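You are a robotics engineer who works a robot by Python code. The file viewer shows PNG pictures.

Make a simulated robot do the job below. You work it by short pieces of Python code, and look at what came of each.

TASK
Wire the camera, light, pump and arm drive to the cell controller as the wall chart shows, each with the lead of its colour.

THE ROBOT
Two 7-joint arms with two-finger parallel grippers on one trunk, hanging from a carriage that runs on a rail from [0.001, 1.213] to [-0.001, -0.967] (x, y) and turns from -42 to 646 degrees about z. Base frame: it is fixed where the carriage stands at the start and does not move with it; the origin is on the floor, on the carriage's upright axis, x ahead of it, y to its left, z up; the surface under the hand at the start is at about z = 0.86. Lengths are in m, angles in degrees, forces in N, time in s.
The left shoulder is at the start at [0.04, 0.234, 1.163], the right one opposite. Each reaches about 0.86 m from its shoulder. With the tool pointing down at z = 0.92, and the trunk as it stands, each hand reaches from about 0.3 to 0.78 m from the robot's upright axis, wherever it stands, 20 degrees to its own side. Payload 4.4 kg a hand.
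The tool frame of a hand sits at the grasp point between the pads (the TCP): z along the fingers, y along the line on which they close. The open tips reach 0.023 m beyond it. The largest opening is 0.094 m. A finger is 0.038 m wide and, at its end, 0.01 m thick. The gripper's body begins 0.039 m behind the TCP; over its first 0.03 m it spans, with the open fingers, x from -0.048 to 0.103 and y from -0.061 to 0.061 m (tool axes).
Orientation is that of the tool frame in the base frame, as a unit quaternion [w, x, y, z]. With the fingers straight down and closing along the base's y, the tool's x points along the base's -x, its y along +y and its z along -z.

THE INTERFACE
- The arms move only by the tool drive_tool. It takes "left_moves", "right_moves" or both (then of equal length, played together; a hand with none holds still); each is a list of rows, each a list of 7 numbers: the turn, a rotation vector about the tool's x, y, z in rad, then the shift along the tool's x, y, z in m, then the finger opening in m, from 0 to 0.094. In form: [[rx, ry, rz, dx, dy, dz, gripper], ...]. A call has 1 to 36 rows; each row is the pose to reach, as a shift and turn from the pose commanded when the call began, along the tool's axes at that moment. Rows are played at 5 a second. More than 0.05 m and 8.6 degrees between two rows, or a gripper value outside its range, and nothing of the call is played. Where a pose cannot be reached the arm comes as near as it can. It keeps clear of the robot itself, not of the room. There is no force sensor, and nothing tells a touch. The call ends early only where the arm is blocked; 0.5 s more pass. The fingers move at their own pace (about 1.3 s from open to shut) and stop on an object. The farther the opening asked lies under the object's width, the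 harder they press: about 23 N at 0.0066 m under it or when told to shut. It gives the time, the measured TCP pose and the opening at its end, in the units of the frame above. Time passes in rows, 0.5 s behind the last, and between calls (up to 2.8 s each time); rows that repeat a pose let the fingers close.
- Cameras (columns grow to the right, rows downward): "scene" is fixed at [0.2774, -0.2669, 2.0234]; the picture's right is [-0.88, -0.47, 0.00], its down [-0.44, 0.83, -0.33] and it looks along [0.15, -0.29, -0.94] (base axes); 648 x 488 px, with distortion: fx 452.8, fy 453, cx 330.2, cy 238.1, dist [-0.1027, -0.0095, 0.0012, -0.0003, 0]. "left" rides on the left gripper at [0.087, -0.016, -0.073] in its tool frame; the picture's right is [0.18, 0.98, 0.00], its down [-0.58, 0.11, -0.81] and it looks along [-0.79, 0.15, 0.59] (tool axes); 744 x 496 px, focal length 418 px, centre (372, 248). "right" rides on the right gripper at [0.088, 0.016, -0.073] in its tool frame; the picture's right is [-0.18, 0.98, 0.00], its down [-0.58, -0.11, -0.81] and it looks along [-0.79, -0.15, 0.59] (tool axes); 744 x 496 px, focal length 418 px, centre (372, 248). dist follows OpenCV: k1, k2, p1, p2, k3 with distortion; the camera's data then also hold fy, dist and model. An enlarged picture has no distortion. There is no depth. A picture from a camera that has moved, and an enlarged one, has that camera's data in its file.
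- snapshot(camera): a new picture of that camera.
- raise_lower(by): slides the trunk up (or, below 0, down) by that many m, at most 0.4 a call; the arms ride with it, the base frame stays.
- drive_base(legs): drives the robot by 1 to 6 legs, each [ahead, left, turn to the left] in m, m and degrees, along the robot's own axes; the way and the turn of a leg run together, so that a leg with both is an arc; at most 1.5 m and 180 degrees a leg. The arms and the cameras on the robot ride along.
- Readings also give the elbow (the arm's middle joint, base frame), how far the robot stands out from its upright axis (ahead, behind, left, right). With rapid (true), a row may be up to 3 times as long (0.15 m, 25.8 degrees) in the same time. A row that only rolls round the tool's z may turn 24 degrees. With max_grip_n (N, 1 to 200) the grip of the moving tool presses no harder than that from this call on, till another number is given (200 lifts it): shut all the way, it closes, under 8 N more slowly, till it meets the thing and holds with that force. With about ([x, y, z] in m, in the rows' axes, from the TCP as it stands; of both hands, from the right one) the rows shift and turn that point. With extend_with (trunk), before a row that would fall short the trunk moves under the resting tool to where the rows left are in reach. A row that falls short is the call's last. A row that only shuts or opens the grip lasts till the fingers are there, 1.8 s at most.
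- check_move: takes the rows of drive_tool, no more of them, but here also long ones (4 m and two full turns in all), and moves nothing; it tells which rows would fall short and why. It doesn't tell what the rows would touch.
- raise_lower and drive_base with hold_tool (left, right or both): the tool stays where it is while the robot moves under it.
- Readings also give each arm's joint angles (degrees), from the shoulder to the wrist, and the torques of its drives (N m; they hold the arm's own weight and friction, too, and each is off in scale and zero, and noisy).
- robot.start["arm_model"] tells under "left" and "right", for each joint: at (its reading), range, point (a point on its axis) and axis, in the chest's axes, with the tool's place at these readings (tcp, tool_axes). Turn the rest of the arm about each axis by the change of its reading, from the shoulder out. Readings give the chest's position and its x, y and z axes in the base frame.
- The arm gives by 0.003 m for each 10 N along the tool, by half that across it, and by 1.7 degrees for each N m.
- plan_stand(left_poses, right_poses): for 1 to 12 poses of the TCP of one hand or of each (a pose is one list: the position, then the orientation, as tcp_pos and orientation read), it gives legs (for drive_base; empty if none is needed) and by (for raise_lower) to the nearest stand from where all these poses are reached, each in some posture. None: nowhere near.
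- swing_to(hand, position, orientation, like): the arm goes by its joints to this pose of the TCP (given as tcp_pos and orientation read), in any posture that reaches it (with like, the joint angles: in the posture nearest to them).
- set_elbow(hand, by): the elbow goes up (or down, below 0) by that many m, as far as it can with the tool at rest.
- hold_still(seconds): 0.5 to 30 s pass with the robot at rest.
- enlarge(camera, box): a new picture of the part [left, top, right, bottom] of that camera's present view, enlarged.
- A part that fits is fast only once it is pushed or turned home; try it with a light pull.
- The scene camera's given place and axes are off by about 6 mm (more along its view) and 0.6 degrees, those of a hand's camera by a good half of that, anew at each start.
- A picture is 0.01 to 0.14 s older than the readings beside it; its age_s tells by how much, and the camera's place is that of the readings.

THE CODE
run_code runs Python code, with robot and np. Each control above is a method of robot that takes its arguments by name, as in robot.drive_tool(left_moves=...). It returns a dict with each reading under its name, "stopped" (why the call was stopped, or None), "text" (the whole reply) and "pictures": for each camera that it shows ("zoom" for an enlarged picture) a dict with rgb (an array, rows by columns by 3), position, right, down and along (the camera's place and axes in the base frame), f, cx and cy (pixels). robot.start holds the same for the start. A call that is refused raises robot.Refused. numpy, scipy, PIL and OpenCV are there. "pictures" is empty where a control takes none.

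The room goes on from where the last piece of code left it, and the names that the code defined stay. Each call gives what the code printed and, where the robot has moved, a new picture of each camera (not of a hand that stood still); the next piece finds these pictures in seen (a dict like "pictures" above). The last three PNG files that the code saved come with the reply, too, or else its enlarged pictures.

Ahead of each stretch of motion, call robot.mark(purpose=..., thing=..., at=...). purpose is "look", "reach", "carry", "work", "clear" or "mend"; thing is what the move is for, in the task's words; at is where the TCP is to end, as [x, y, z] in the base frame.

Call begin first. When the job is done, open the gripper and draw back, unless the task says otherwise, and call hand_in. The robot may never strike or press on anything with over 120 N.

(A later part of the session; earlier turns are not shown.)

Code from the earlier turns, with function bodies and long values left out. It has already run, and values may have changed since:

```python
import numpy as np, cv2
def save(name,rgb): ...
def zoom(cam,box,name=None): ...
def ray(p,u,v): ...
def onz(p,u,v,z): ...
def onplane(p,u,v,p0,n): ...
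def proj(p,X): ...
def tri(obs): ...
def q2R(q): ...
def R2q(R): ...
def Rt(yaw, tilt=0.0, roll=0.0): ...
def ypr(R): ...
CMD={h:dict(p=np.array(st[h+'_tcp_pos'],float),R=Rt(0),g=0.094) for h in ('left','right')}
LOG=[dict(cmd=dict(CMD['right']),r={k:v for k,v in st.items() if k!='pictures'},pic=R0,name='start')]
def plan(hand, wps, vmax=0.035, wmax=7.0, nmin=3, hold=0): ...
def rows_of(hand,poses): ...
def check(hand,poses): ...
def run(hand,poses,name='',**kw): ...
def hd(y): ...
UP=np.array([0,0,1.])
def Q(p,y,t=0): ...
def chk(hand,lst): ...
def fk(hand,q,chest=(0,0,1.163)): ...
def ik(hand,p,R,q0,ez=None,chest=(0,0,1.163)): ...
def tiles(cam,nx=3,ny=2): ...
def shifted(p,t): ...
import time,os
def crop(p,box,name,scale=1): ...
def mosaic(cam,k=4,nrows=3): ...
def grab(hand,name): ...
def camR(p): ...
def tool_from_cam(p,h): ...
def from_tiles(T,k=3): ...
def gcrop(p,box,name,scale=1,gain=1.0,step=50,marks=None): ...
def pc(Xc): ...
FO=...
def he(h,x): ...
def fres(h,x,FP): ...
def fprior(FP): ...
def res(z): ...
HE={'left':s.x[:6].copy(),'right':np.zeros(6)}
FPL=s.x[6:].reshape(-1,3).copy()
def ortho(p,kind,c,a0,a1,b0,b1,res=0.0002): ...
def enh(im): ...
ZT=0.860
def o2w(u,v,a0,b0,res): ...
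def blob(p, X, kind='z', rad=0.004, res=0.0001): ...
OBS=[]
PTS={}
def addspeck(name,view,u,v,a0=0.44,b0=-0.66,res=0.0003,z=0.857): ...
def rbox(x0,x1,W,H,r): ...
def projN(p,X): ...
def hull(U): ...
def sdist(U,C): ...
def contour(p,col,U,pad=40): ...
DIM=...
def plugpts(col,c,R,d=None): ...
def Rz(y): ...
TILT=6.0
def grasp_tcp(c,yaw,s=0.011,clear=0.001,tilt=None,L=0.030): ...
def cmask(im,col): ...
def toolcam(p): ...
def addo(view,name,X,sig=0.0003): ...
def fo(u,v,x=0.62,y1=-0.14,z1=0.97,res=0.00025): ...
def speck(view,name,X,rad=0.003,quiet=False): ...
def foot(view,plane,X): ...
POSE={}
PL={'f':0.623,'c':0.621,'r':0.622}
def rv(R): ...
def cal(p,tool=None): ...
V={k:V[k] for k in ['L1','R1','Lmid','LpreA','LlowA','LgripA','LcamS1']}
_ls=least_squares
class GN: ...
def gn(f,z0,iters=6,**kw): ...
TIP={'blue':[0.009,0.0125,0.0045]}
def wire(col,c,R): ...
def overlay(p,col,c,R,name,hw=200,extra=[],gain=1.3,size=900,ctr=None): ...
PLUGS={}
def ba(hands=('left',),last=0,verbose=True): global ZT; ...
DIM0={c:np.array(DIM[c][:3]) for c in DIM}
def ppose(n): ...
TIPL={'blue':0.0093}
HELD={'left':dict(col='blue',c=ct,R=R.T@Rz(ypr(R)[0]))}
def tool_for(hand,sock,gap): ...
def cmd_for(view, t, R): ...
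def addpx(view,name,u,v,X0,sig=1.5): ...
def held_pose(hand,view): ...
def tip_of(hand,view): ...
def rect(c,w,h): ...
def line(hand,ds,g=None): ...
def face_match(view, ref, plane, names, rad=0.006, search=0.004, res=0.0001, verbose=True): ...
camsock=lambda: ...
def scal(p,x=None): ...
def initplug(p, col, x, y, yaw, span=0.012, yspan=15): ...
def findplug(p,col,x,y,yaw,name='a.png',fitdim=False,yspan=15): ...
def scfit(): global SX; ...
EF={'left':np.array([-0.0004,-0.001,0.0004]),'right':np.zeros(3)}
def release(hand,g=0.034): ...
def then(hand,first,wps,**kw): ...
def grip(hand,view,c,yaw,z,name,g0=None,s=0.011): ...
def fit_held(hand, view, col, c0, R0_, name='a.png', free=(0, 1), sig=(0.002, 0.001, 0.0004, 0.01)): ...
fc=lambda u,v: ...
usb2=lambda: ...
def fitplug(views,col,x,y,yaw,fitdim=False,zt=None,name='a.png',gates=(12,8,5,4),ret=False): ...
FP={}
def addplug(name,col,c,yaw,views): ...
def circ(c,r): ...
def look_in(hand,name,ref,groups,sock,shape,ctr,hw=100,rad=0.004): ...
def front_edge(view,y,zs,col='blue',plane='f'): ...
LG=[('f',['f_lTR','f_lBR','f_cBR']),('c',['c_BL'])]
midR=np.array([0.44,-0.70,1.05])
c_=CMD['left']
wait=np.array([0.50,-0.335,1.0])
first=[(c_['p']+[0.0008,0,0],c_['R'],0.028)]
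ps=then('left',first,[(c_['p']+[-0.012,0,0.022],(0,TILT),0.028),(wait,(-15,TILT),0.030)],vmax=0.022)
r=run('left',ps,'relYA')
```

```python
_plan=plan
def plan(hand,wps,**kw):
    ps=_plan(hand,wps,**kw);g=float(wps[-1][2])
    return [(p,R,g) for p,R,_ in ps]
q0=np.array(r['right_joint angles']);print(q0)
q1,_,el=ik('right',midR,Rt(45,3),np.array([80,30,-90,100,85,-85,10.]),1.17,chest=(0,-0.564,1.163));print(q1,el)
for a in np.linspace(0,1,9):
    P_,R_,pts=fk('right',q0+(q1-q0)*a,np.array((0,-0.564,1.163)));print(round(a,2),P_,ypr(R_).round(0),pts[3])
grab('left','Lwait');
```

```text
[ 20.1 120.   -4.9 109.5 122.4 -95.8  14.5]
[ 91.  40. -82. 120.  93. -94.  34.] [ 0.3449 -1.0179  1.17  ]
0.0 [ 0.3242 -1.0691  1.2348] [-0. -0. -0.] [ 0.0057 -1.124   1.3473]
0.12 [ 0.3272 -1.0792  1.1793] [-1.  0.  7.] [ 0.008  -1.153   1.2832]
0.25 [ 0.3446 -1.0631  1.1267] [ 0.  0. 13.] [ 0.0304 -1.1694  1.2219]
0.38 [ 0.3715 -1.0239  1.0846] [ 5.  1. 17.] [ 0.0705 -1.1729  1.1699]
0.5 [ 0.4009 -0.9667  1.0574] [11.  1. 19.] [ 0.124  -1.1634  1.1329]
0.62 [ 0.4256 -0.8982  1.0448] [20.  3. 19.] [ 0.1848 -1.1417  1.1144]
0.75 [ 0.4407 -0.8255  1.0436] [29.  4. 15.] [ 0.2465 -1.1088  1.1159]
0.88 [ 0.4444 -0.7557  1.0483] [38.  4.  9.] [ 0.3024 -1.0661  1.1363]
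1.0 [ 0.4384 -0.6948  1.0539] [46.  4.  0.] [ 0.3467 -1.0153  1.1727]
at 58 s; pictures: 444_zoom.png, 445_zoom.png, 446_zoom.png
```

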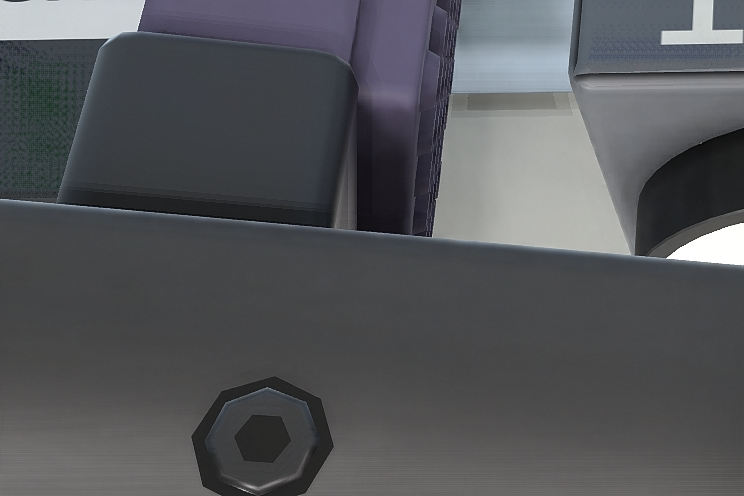

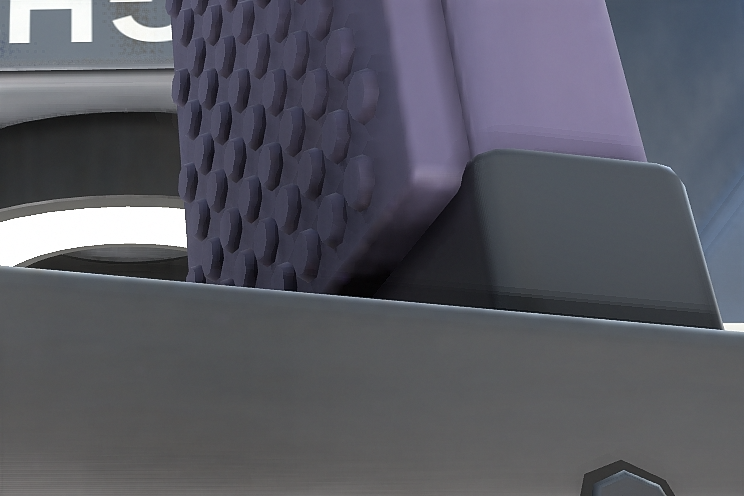

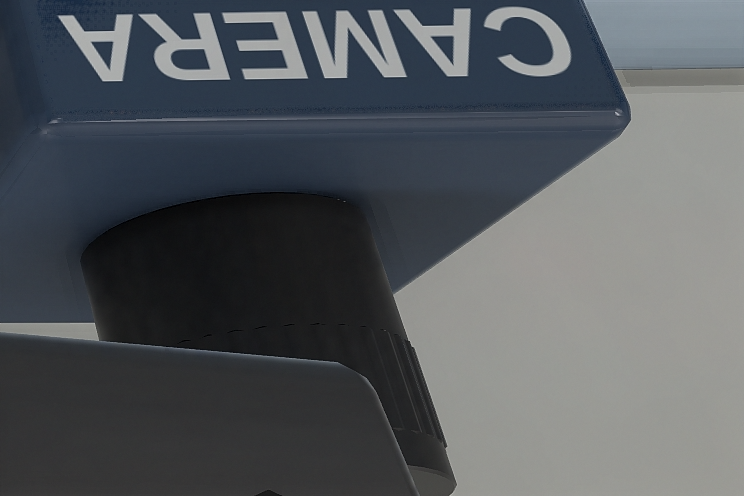

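```python
midR=np.array([0.44,-0.74,1.04]);Rm=Rt(28,4)
q1,_,el=ik('right',midR,Rm,np.array([80,30,-90,100,85,-85,10.]),1.16,chest=(0,-0.564,1.163));print(q1,el)
cG,yG=FP['GA'];g=grasp_tcp(cG,yG);print(g)
robot.mark(purpose='reach',thing='green lead, first plug',at=[float(x) for x in g])
r=robot.swing_to(hand='right',position=[float(x) for x in midR],orientation=R2q(Rm),like=[float(x) for x in q1])
print(r['text'])
CMD['right']=dict(p=midR.copy(),R=Rm,g=0.094)
LOG.append(dict(cmd=dict(CMD['right']),r={k:v for k,v in r.items() if k!='pictures'},name='Rmid',hand='right'))
```

```text
[ 88.  47. -81. 122.  90. -94.  47.] [ 0.319  -1.0501  1.16  ]
[ 0.4584 -0.5534  0.8865]
t: 61.6
left_tcp_pos: [0.4989, -0.3352, 1.002]
left_orientation: [0.053, 0.13, 0.99, -0.008]
left_opening: 0.0299
left_joint angles: [84.9, 50.5, -83.2, 112.5, 83.7, -89.6, 46.6]
left_joint torques: [26.02, -0.04, 13.0, 0.3, -0.13, 0.03, 0.04]
left_elbow: [0.2994, -0.0593, 1.1418]
right_tcp_pos: [0.4391, -0.7396, 1.0402]
right_orientation: [0.034, -0.24, 0.97, 0.009]
right_opening: 0.0939
right_joint angles: [89.1, 47.0, -81.7, 122.1, 90.6, -94.1, 47.3]
right_joint torques: [23.24, 0.3, 8.0, 0.4, -0.09, -0.03, 0.03]
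right_elbow: [0.3171, -1.0487, 1.1614]
trunk travel left (down, up): [-0.3, 0.47]
robot x, y, heading: [0.0025, -0.5641, 0.3]
stands out: [0.545, 0.094, 0.575, 0.558]
chest position: [-0.0009, -0.5643, 1.1613]
chest axes: [[1.0, 0.0015, 0.0001], [-0.0015, 1.0, 0.0], [-0.0001, 0.0, 1.0]]
at 62 s; pictures: scene, right, left
```

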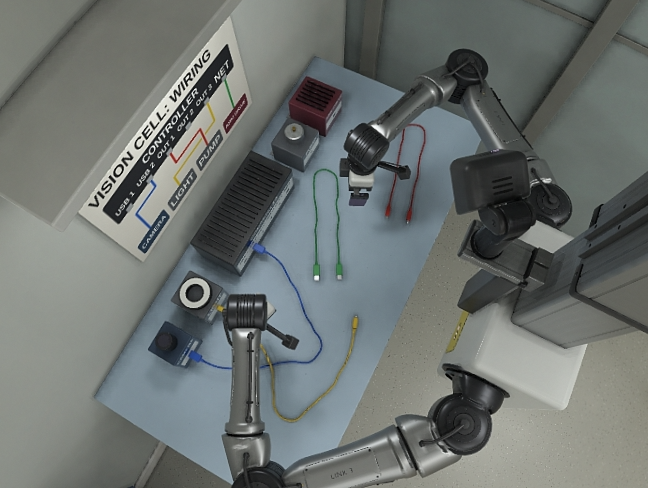

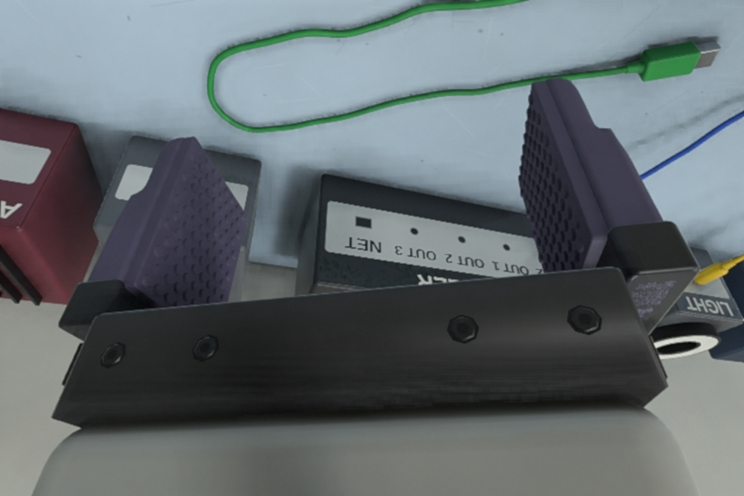

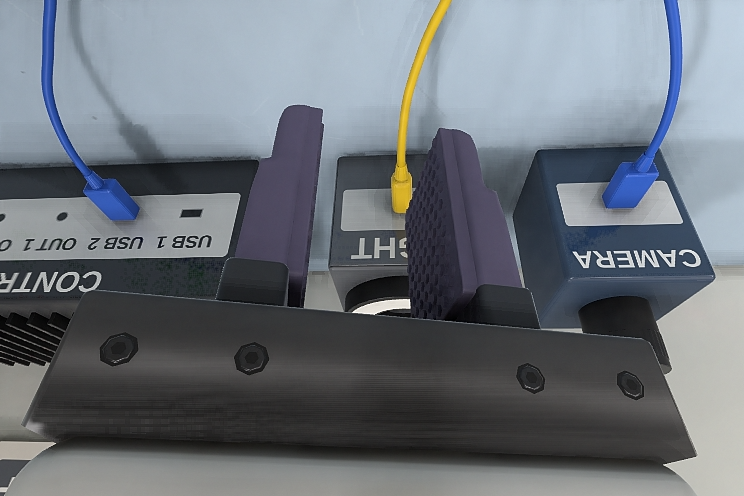

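```python
p=grab('right','Rmid')
t,R=tool_from_cam(p,'right');print(t,ypr(R))
a=ortho(cal(p),'x',PL['c'],-0.90,-0.42,0.85,0.98,0.0003)[::-1,::-1]
save('a.png',np.clip(a.astype(float)*1.2,0,255))
gcrop(p,[350,500,1050,1350],'b.png',gain=1.8)
gcrop(p,[2000,280,2700,1150],'c.png',gain=1.8)
```

```text
[ 0.442  -0.7417  1.0405] [27.7611  4.0512  0.0399]
at 62 s; pictures: a.png, b.png, c.png
```

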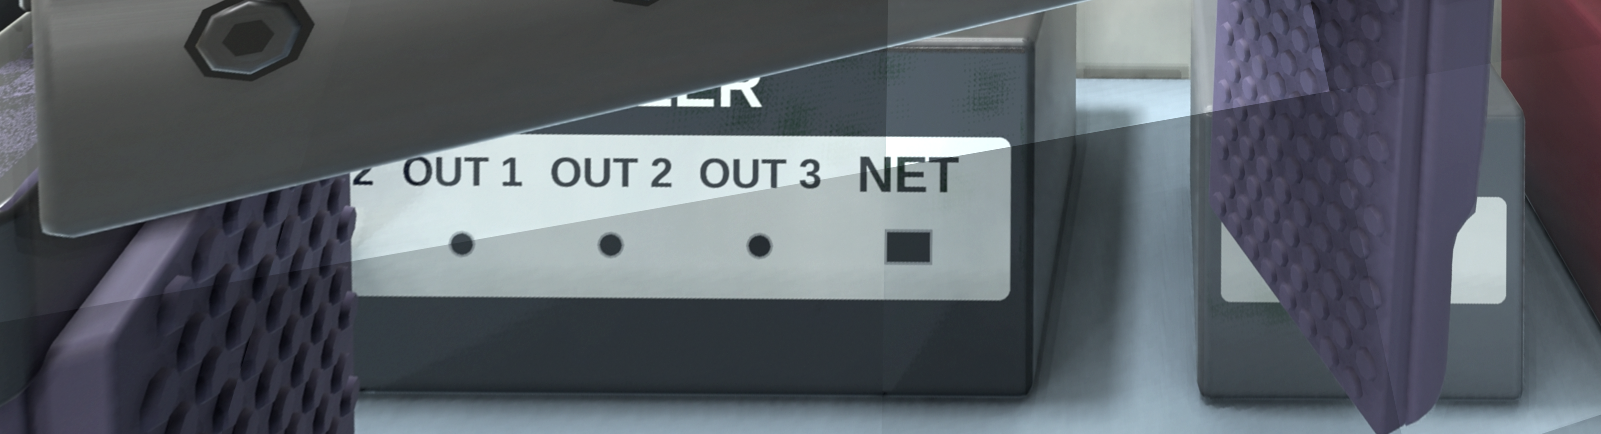

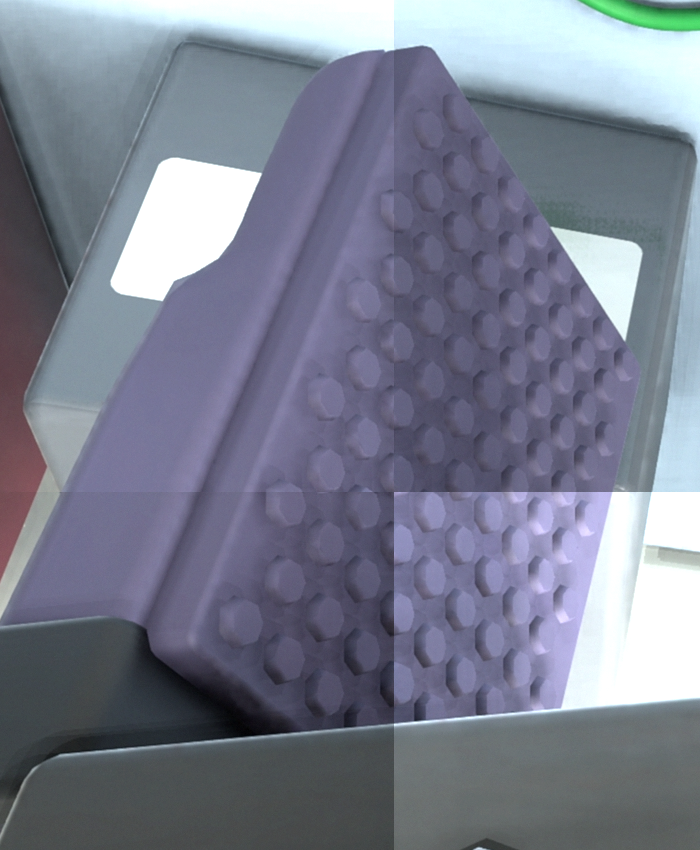

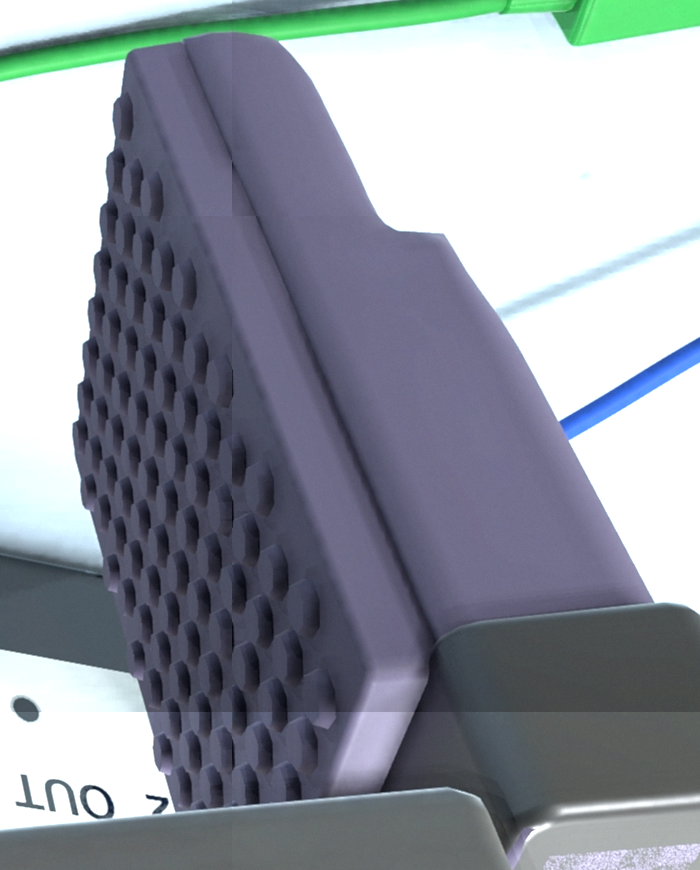

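```python
FO['right']=[('seam',-1,0.094,735,551),('step',-1,0.094,525,782),('tipn',-1,0.094,782,548),('tipf',-1,0.094,990,868),('base',-1,0.094,544,1145),
             ('seam',1,0.094,2184,320),('step',1,0.094,2444,515),('tipn',1,0.094,2128,332),('base',1,0.094,2372,952)]
s=_ls(lambda x:np.r_[fres('right',x,FPL),x[:3]/0.004,x[3:]/0.007],np.zeros(6),x_scale=1e-3);HE['right']=s.x;print(s.x[:3]*1000,np.degrees(s.x[3:]),s.fun.round(1))
face_match('Rmid','LusbS','c',['c_OUT1','c_OUT2','c_o2','c_d2'],rad=0.005,search=0.006)
face_match('Rmid','Lmid','c',['c_OUT3'],rad=0.005,search=0.006)
a=ortho(cal(V['Rmid']),'z',ZT,0.42,0.64,-0.90,-0.45,0.0004)
b=ortho(cal(V['Lmid']),'z',ZT,0.42,0.64,-0.90,-0.45,0.0004)
c=ortho(cal(V['R1']),'z',ZT,0.42,0.64,-0.90,-0.45,0.0004)
save('a.png',np.hstack([enh(a),enh(b),enh(c)]))
a=ortho(cal(V['Rmid']),'x',PL['c'],-1.05,-0.62,0.85,0.98,0.0003)[::-1,::-1]
b=ortho(cal(V['R1']),'x',PL['c'],-1.05,-0.62,0.85,0.98,0.0003)[::-1,::-1]
save('b.png',np.clip(np.vstack([a,b]).astype(float)*1.2,0,255))
```

```text
[ 0.8567  2.5842 -3.7061] [ 0.1665 -0.117  -0.0713] [-0.1  0.   0.   0.2 -1.  -0.1 -0.2  0.6  0.7 -0.8 -0.2  0.2  0.4 -0.3
  0.2  0.2 -0.4  0.3  0.2  0.6 -0.9  0.4 -0.3 -0.2]
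c_OUT1 0.93 [0.  0.6 2.8]
c_OUT2 0.96 [0.  1.  2.6]
c_o2 0.83 [0.  0.4 2.6]
c_d2 0.96 [0.  0.7 2.4]
c_OUT3 0.93 [0.  2.7 3.2]
at 62 s; pictures: a.png, b.png
```

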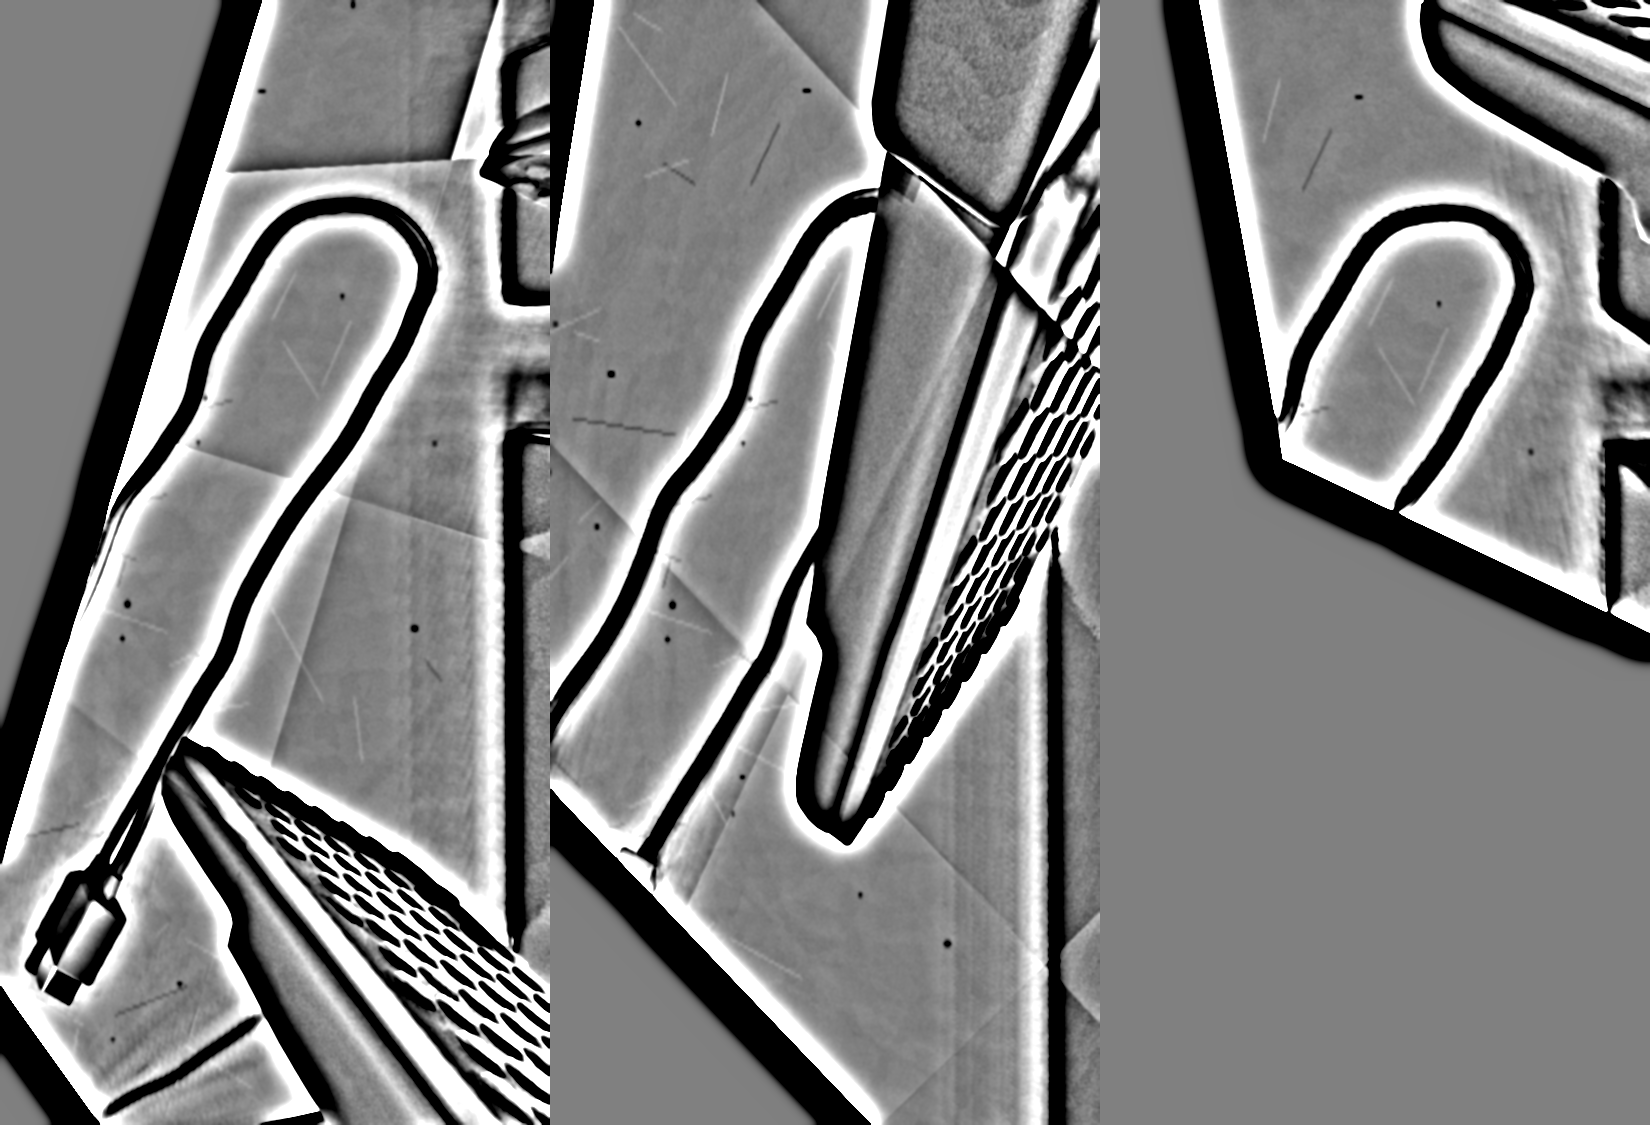

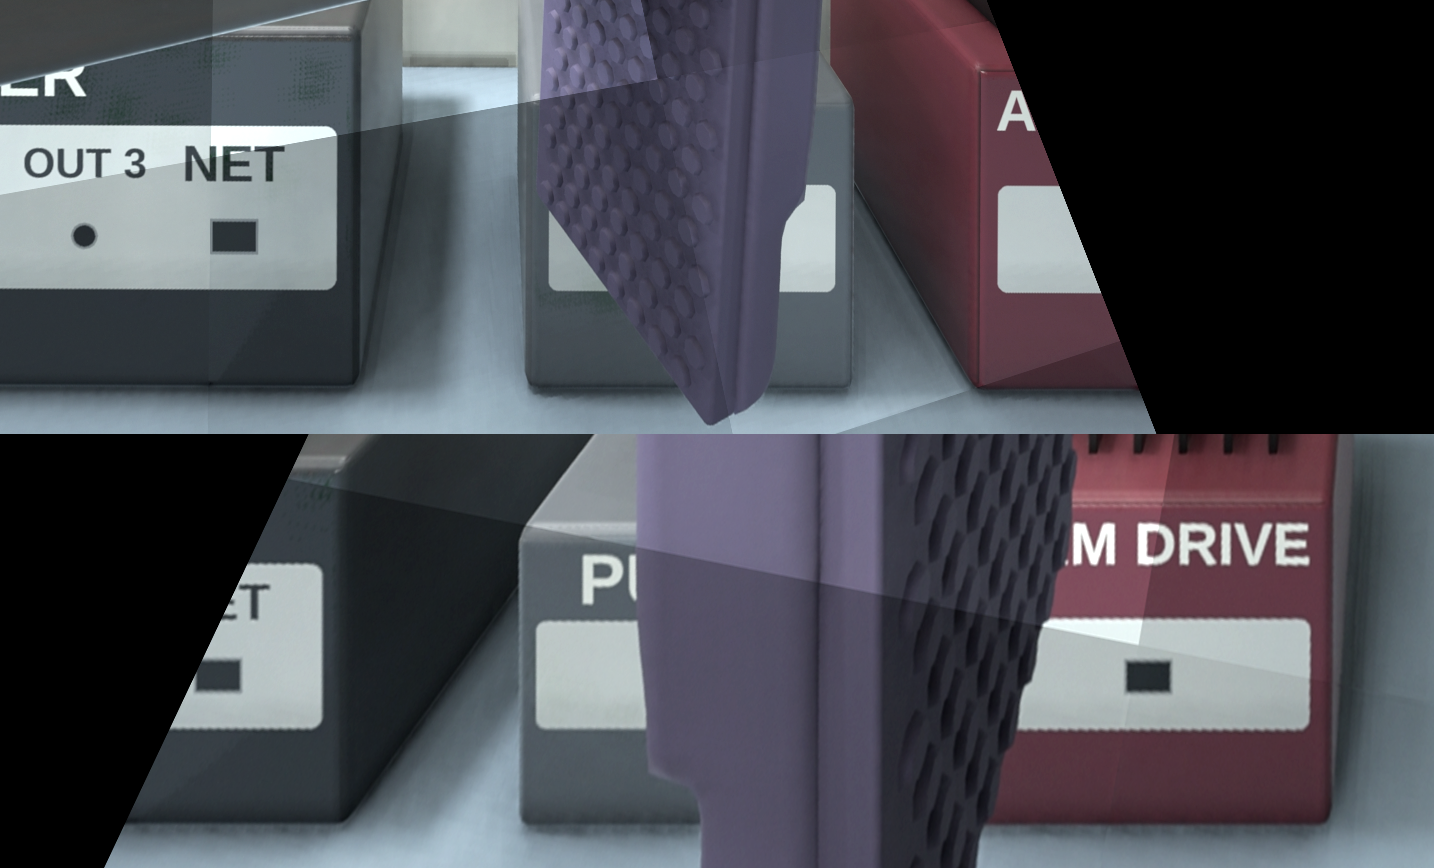

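```python
def sp(view,name,u,v,a0=0.42,b0=-0.90,res=0.0004): return speck(view,name,[a0+u*res,b0+v*res,ZT],rad=0.003,quiet=True)
ok=[]
for n,a,b,c in [('s10',(262,91),(807,90),(1359,97)),('s11',(342,296),None,(1439,303)),('s12',(435,443),None,(1531,452)),('s13',(127,604),(672,605),None),('s14',(122,638),(667,639),None),('s15',(198,442),(743,443),None),('s16',(414,628),None,None),('s17',(179,984),None,None)]:
    ok.append(sp('Rmid',n,*a))
    if b: ok.append(sp('Lmid',n,b[0]-550,b[1]))
    if c: ok.append(sp('R1',n,c[0]-1100,c[1]))
ok.append(speck('LpreA','s17',[0.44+167*0.0003,-0.66+508*0.0003,ZT],quiet=True))
print(ok)
fr=lambda u,v:fo(u,v,x=PL['c'],y1=-0.62,z1=0.98,res=0.0003)
for view,lst in {'Rmid':dict(c_NET=(234.5,236.5),c_TR=(337,127),c_BR=(336.5,290),r_pBL=(549,291),r_pTR=(836,185),r_pBR=(835.5,292),r_aTL=(998,185.5),r_aBL=(998,292.5)),
                 'R1':dict(c_NET=(218.5,241.5),c_TR=(323,130),c_BR=(322.5,295),r_pBL=(536.5,295),r_pTL=(536.5,187),r_arm=(1148.5,242.5),r_aTR=(1311,185),r_aBR=(1310.5,297))}.items():
    for n,uv in lst.items(): addo(view,n,fr(*uv),0.0004)
for uv in [(20,383),(330,384.5)]: foot('Rmid','c',fr(*uv))
for uv in [(560,386),(830,387.5),(1100,388)]: foot('Rmid','r',fr(*uv))
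HANDS=('left','right');PL['r']=PL['c']
t0=time.time();ba(hands=HANDS,last=1);print(time.time()-t0)
for n in ('R1','Lmid'): print(n,POSE[n][0],ypr(POSE[n][1]))
for n in PTS:
    if n[0] in 'cr': print(n,PTS[n],[(o[0],((onplane(cal(V[o[0]]),o[2],o[3],PTS[n],[1,0,0])-PTS[n])[1:]*1000).round(1)) for o in OBS if o[1]==n][:3])
```

```text
[True, True, True, True, True, True, True, True, True, True, True, True, True, True, True, True]
left HE mm [-0.9269  0.8602  1.4516] deg [0.2076 0.1466 0.0571] sd [0.2313 0.1281 0.3441 0.0421 0.0632 0.0433]
right HE mm [ 0.102   3.0863 -4.1642] deg [0.2983 0.2689 0.1078] sd [0.2553 0.2168 0.3659 0.0717 0.0885 0.0648]
zt 0.86057 0.00038 {'c': 0.62011, 'f': 0.62065, 'r': 0.62} {'blue': array([29.7629, 17.747 , 10.8614]), 'yellow': array([29.8879, 11.7597, 11.9011])}
  Rmid [ 0.441  -0.7412  1.0407] [27.7472  3.9408  0.1083] e mm [ 1.0249 -1.1754  0.7279]
rms 0.45 0.51 []
11.474463701248169
R1 [ 0.3252 -1.0677  1.233 ] [-0.0007  0.1008  0.116 ]
Lmid [ 0.5251 -0.4209  1.0607] [-54.6696   2.8346  -0.2141]
c_USB1 [ 0.6201 -0.4657  0.9065] [('Lmid', array([-0., -0.]))]
c_USB2 [ 0.6201 -0.5111  0.9065] [('Lmid', array([-0., -0.]))]
c_OUT1 [ 0.6201 -0.5556  0.9071] [('Lmid', array([-0.8, -0.6])), ('LusbS', array([ 0.1, -0. ])), ('LusbI1', array([0., 0.]))]
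c_OUT2 [ 0.6201 -0.6009  0.907 ] [('Lmid', array([-0.9, -0.5])), ('LusbS', array([-0., -0.])), ('LusbI1', array([-0., -0.]))]
c_OUT3 [ 0.62   -0.6458  0.9071] [('Lmid', array([-1.5, -0.7])), ('Rmid', array([ 0.5, -0.3]))]
c_BL [ 0.6201 -0.4353  0.8911] [('Lmid', array([ 0.1, -0.3])), ('LusbS', array([0. , 0.1])), ('LusbI1', array([-0., -0.]))]
c_o2 [ 0.6201 -0.5864  0.9289] [('Lmid', array([-0.4, -0.1])), ('LusbS', array([ 0., -0.])), ('LusbI1', array([-0., -0.]))]
c_d2 [ 0.6201 -0.6164  0.929 ] [('Lmid', array([-0.5, -0.2])), ('LusbS', array([ 0., -0.])), ('Rmid', array([ 0.2, -0.1]))]
c_U2T [ 0.6201 -0.503   0.9105] [('LusbS', array([ 0., -0.]))]
c_NET [ 0.6201 -0.6907  0.9064] [('Rmid', array([-0.2, -0. ])), ('R1', array([ 0.3, -0.1]))]
c_TR [ 0.6201 -0.7216  0.9396] [('Rmid', array([-0., -0.])), ('R1', array([0.1, 0.1]))]
c_BR [ 0.6201 -0.7216  0.8902] [('Rmid', array([-0.1,  0. ])), ('R1', array([ 0.3, -0.1]))]
r_pBL [ 0.62   -0.7856  0.8901] [('Rmid', array([-0.2, -0. ])), ('R1', array([ 0.5, -0.2]))]
r_pTR [ 0.62   -0.8723  0.9224] [('Rmid', array([0., 0.]))]
r_pBR [ 0.62   -0.8724  0.8899] [('Rmid', array([0., 0.]))]
r_aTL [ 0.62   -0.9213  0.9224] [('Rmid', array([0., 0.]))]
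r_aBL [ 0.62   -0.9216  0.8899] [('Rmid', array([0., 0.]))]
r_pTL [ 0.62   -0.7852  0.9224] [('R1', array([-0.,  0.]))]
r_arm [ 0.62   -0.9682  0.9049] [('R1', array([-0.,  0.]))]
r_aTR [ 0.62   -1.0169  0.922 ] [('R1', array([-0.,  0.]))]
r_aBR [ 0.62   -1.0169  0.8882] [('R1', array([-0.,  0.]))]
at 62 s; pictures: none, as the robot has not moved
```

```python
EF['right']=np.array([0.0005,-0.0007,0.0005])
cG=np.array([0.4493,-0.5366,0.8675]);yG=118.6
g=grasp_tcp(cG,yG,clear=0.0012)-EF['right'];print(g)
ps=plan('right',[(g+[0.002,-0.03,0.065],(yG-12,TILT),0.034),(g+0.027*UP,(yG+0.2,TILT),0.034)],vmax=0.03,hold=1)
print(len(ps),check('right',ps))
r=run('right',ps,'lowGA')
```

```text
[ 0.4571 -0.5511  0.8861]
20 every row is in reach
lowGA t 65.7 stopped None n 20 tcp [ 0.4567 -0.5516  0.9128] err mm [-0.3814 -0.5108 -0.3325] ypr [118.9661   5.9017   0.1508] open 0.0338
   joints [78.4, 18.4, -89.8, 101.7, 82.0, -84.1, -35.6] tq [27.95, -0.34, 8.2, 2.67, 0.13, -0.06, -0.08] elbow [0.3969, -0.8851, 1.0877] chest [0.0002, -0.5644, 1.1602]
at 66 s; pictures: scene, right
```

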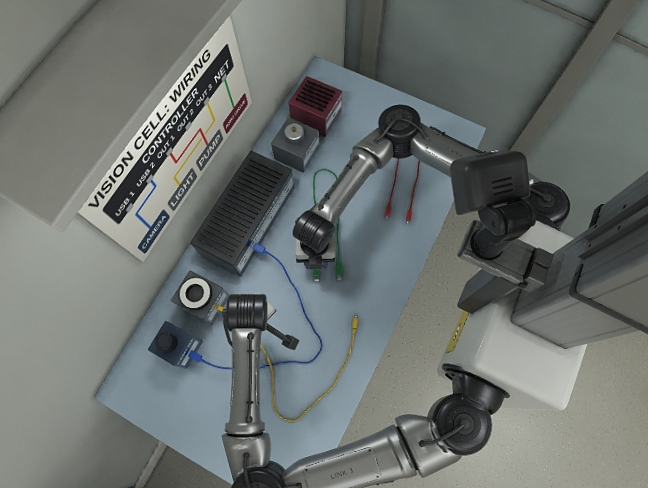

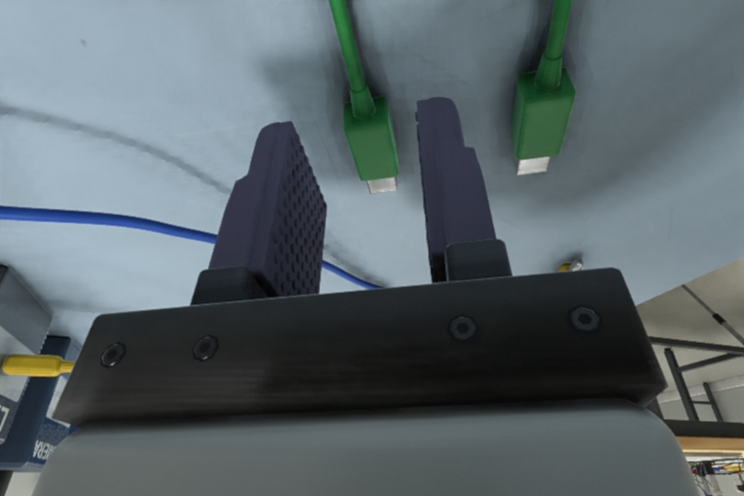

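```python
p=grab('right','RlowGA')
def auto_specks(view,names=None):
    out=[]
    for n in list(PTS):
        if n[0]!='s': continue
        P=cal(V[view]);X=PTS[n];D=X-P['position']
        if D@P['along']<0.05 or np.linalg.norm(D)>0.4: continue
        u=proj(P,X)
        if not(30<u[0]<2946 and 30<u[1]<1150): continue
        im=P['rgb'][int(u[1])-25:int(u[1])+25,int(u[0])-25:int(u[0])+25].reshape(-1,3).astype(float)+1
        m=np.median(im,0)
        if not(m[2]>m[0]*1.05 and m[1]>m[0]*1.03 and np.percentile(im[:,1],12)>0.75*m[1]): continue
        if speck(view,n,X,rad=0.003,quiet=True): out.append(n)
    print(view,'specks',out)
auto_specks('RlowGA')
ba(hands=HANDS,last=1)
DIM['green']=[0.030,0.016,0.014,0.0015]
c2,y2=findplug(cal(p),'green',cG[0],cG[1],yG,name=None,fitdim=True);i1=fitplug.im
c3,y3=findplug(cal(p),'green',*FP['GB'][0][:2],FP['GB'][1],name=None,fitdim=True);i2=fitplug.im
c4,y4=findplug(cal(V['Rmid']),'green',cG[0],cG[1],yG,name=None,fitdim=True);i3=fitplug.im
save('a.png',np.hstack([i1,i2,i3]))
gcrop(p,[1000,250,2100,1250],'b.png',gain=1.5)
```

```text
RlowGA specks []
left HE mm [-0.9313  0.8607  1.457 ] deg [0.2081 0.1467 0.0571] sd [0.2312 0.1279 0.3441 0.042  0.0632 0.0432]
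right HE mm [ 0.1281  3.0842 -4.1358] deg [0.295  0.2485 0.1099] sd [0.2538 0.2136 0.365  0.0707 0.0866 0.0639]
zt 0.86055 0.00038 {'c': 0.62013, 'f': 0.62066, 'r': 0.62006} {'blue': array([29.7654, 17.7486, 10.8629]), 'yellow': array([29.8891, 11.76  , 11.9033])}
  RlowGA [ 0.4578 -0.5526  0.9131] [118.9139   5.9672   0.0847] e mm [ 0.6964 -1.5502  0.0171]
rms 0.45 0.52 []
green centre [ 0.4499 -0.5376] yaw 119.04 dims [29.0487 15.6574 13.9469] rms 0.71 n 813
green centre [ 0.3976 -0.5662] yaw 118.89 dims [29.4129 15.7202 13.7189] rms 0.68 n 894
green centre [ 0.4489 -0.5367] yaw 118.8 dims [29.6992 15.5151 13.965 ] rms 0.58 n 570
at 66 s; pictures: a.png, b.png
```

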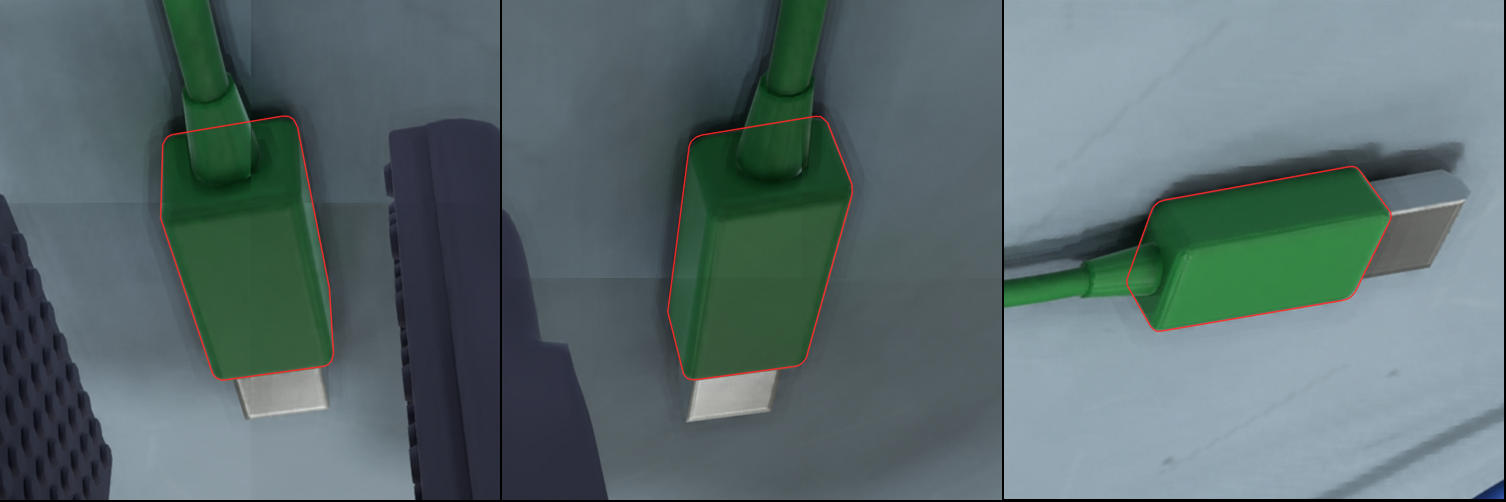

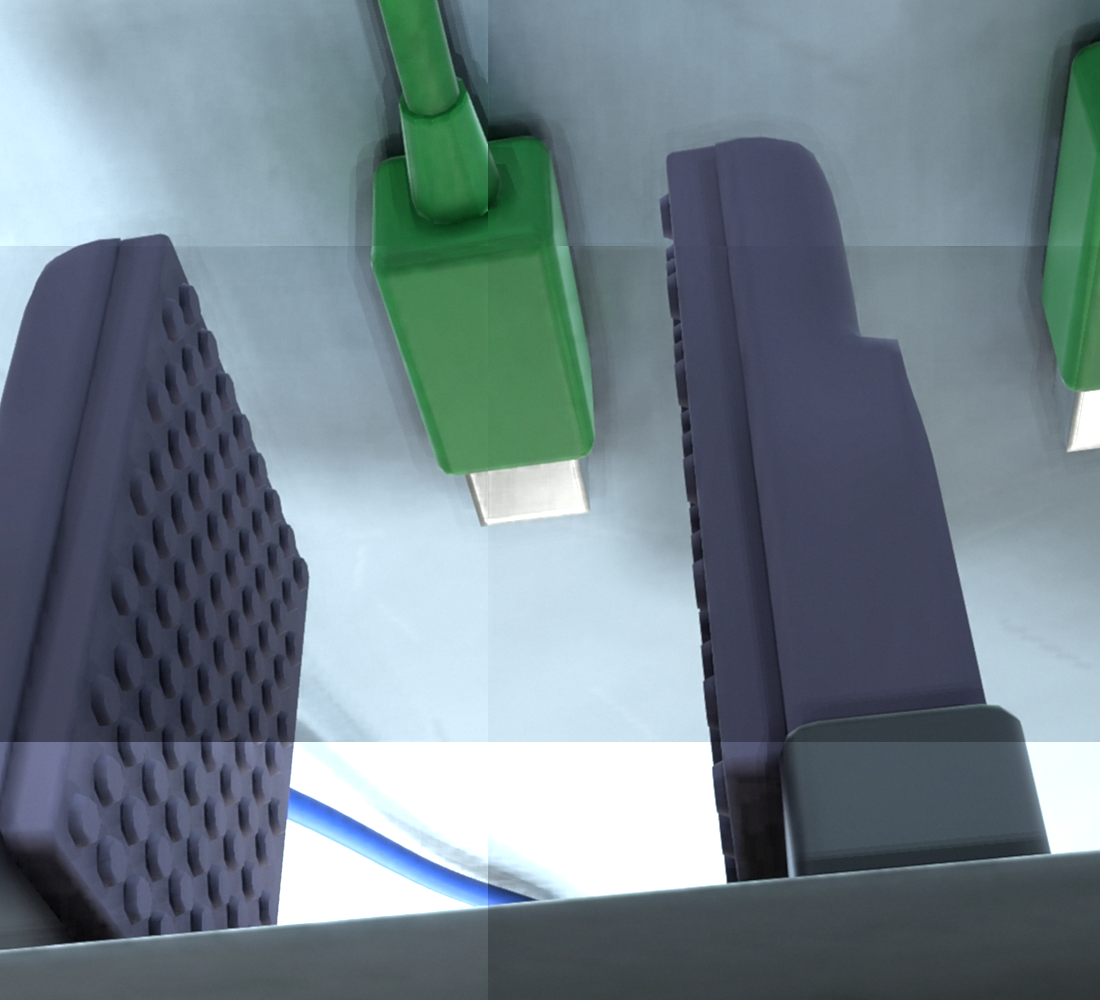

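```python
FO['right']+=[('seam',-1,0.034,1120,490),('tipn',-1,0.034,1166,486),('tipf',-1,0.034,1309,822),('base',-1,0.034,1047,1085),('seam',1,0.034,1715,393),('step',1,0.034,1896,590),('tipn',1,0.034,1668,405),('base',1,0.034,1727,1018)]
DIM['green']=[0.0297,0.0157,0.0139,0.0015];DIM0['green']=np.array(DIM['green'][:3])
addplug('GA0','green',[0.4495,-0.537],118.9,['RlowGA','Rmid'])
addplug('GB0','green',[0.3976,-0.5662],118.9,['RlowGA'])
ba(hands=HANDS,last=1)
c,Rp=ppose('GA0');print(c,np.degrees(PLUGS['GA0']['x'][2]))
r=grip('right','RlowGA',c,np.degrees(PLUGS['GA0']['x'][2]),0.8863,'gripGA',g0=0.030,s=0.010)
```

```text
green centre [ 0.45   -0.5378] yaw 118.81 dims [29.7 15.7 13.9] rms 1.27 n 811
green centre [ 0.449  -0.5367] yaw 118.72 dims [29.7 15.7 13.9] rms 0.85 n 576
green centre [ 0.3977 -0.5664] yaw 119.07 dims [29.7 15.7 13.9] rms 1.23 n 894
left HE mm [-1.0831  0.9042  1.5304] deg [0.2071 0.1524 0.0533] sd [0.2088 0.1225 0.3157 0.0414 0.0625 0.0427]
right HE mm [ 0.0279  3.2783 -4.0392] deg [0.366  0.2124 0.1675] sd [0.2334 0.1734 0.3322 0.0603 0.0835 0.0559]
zt 0.86041 0.00035 {'c': 0.62037, 'f': 0.62086, 'r': 0.62039} {'blue': array([29.7716, 17.7544, 10.8653]), 'green': array([29.6574, 15.7803, 13.8187]), 'yellow': array([29.8967, 11.764 , 11.9078])}
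  RlowGA [ 0.4574 -0.5525  0.9135] [118.9184   5.9864   0.0985] e mm [ 0.2902 -1.4366  0.3604]
rms 0.46 0.5 []
[ 0.4493 -0.5368  0.8673] 118.91067702540234
shift mm [ -0.2343   1.4119 -26.8325] yaw 118.79224317468211
gripGA t 67.9 stopped None n 6 tcp [ 0.4577 -0.549   0.8861] err mm [ 0.8529  0.6773 -0.2   ] ypr [118.9661   5.9017   0.1508] open 0.0149
   joints [76.1, 17.8, -91.2, 100.2, 79.6, -82.3, -36.3] tq [27.94, -0.31, 7.66, 2.19, 0.02, -0.07, -0.07] elbow [0.3938, -0.881, 1.0732] chest [0.0002, -0.5644, 1.1602]
at 68 s; pictures: scene, right
```

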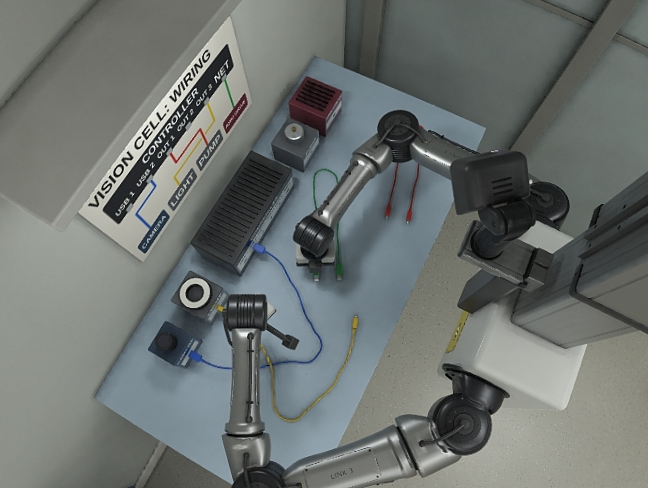

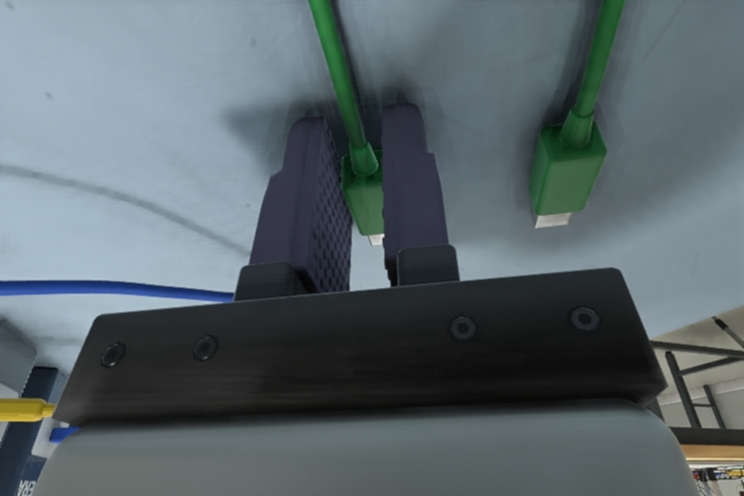

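```python
p=grab('right','RgripGA')
ba(hands=HANDS,verbose=False)
addplug('GB0','green',[0.3976,-0.5662],118.9,['RgripGA'])
ba(hands=HANDS,last=2)
TIP['green']=[0.0105,0.0117,0.0082];TIPL['green']=0.0125
c,Rp=ppose('GA0');t,R=POSE['RgripGA'];ct=R.T@(c-t);print(ct)
ct[1]=0.0
HELD['right']=dict(col='green',c=ct,R=R.T@Rz(ypr(R)[0]))
overlay(toolcam(p),'green',HELD['right']['c'],HELD['right']['R'],'a.png',hw=250,ctr=(1520,770),gain=1.6)
save('b.png',np.hstack([overlay(cal(V['Rmid']),'green',*ppose('GA0'),None,hw=170,size=700),overlay(cal(V['RgripGA']),'green',*ppose('GB0'),None,hw=240,size=700)]))
```

```text
green centre [ 0.3976 -0.5667] yaw 119.17 dims [29.6227 15.7551 13.7818] rms 2.11 n 919
left HE mm [-1.1662  0.886   1.577 ] deg [0.2007 0.1635 0.0474] sd [0.2023 0.1221 0.3132 0.0413 0.0624 0.0425]
right HE mm [-0.0277  3.2899 -3.9854] deg [0.3687 0.2077 0.1718] sd [0.226  0.1713 0.3288 0.0594 0.0821 0.0555]
zt 0.86027 0.00034 {'c': 0.62049, 'f': 0.62095, 'r': 0.62056} {'blue': array([29.7776, 17.7612, 10.8693]), 'green': array([29.6103, 15.7109, 13.8412]), 'yellow': array([29.9027, 11.7688, 11.9109])}
  RlowGA [ 0.4575 -0.5525  0.9132] [118.9447   5.9644   0.1029] e mm [ 0.4167 -1.373   0.0843]
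  RgripGA [ 0.4577 -0.5503  0.8866] [118.9303   5.9614   0.1003] e mm [ 0.8064 -0.611   0.2625]
rms 0.46 0.51 []
[-0.0136  0.0007  0.0209]
at 68 s; pictures: a.png, b.png
```

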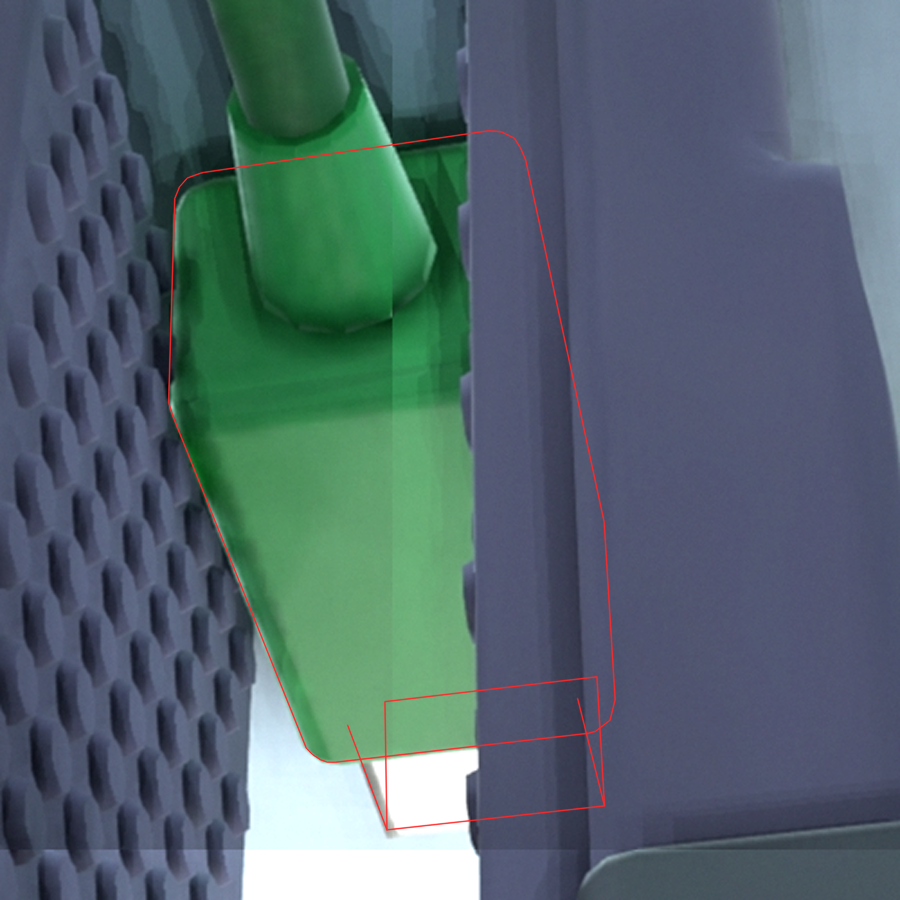

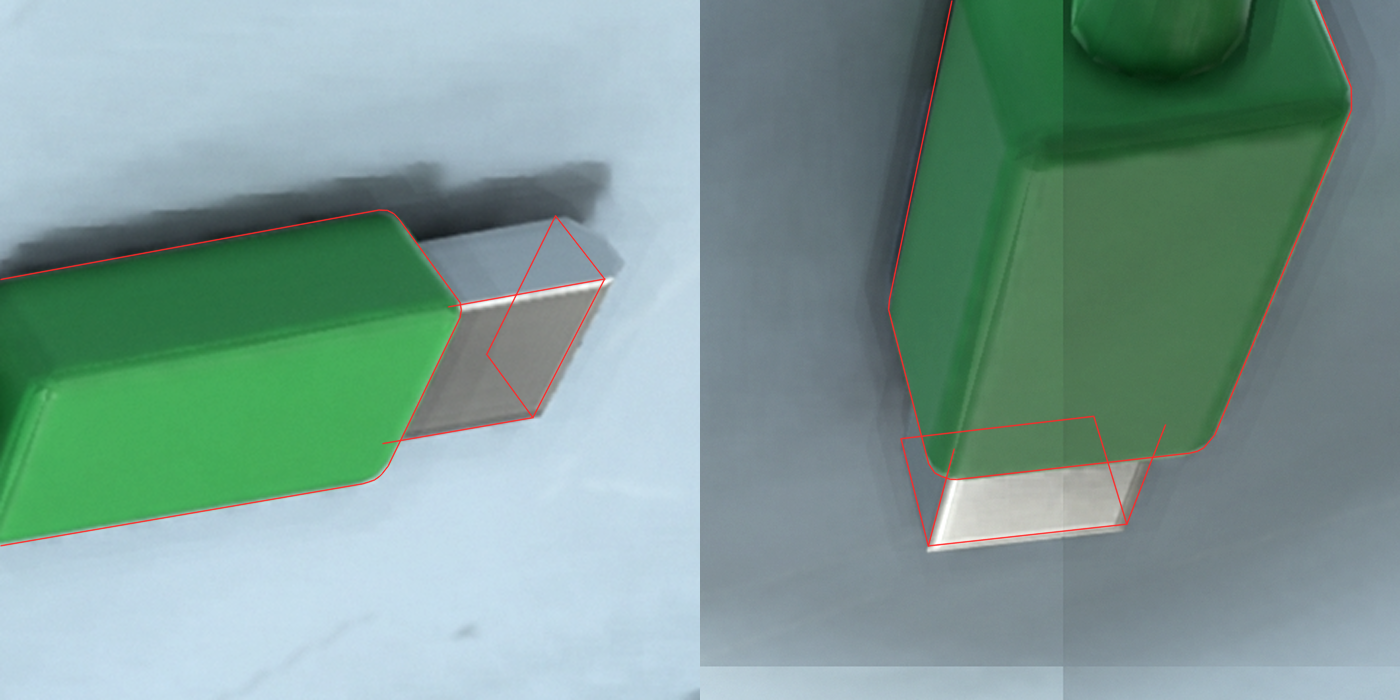

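```python
TIP['green']=[0.011,0.0117,0.0082];TIPL['green']=0.013
robot.mark(purpose='carry',thing='green lead to the arm drive',at=[0.588,-0.968,0.926])
c=CMD['right']['p']
ps=plan('right',[(c+[0.01,-0.012,0.05],(114,TILT),0.0),([0.535,-0.76,1.02],(55,TILT),0.0)],vmax=0.025)
print(len(ps),check('right',ps))
r=run('right',ps,'carryG1')
```

```text
17 every row is in reach
carryG1 t 71.8 stopped None n 17 tcp [ 0.5352 -0.7603  1.0199] err mm [ 0.2 -0.3 -0.1] ypr [55.1402  6.1575  0.1486] open 0.0149
   joints [85.4, 43.9, -81.4, 103.0, 87.7, -89.9, 3.8] tq [27.04, 0.44, 7.74, 1.08, -0.11, -0.18, -0.08] elbow [0.3279, -1.0318, 1.1471] chest [-0.0013, -0.5636, 1.1665]
at 72 s; pictures: scene, right
```

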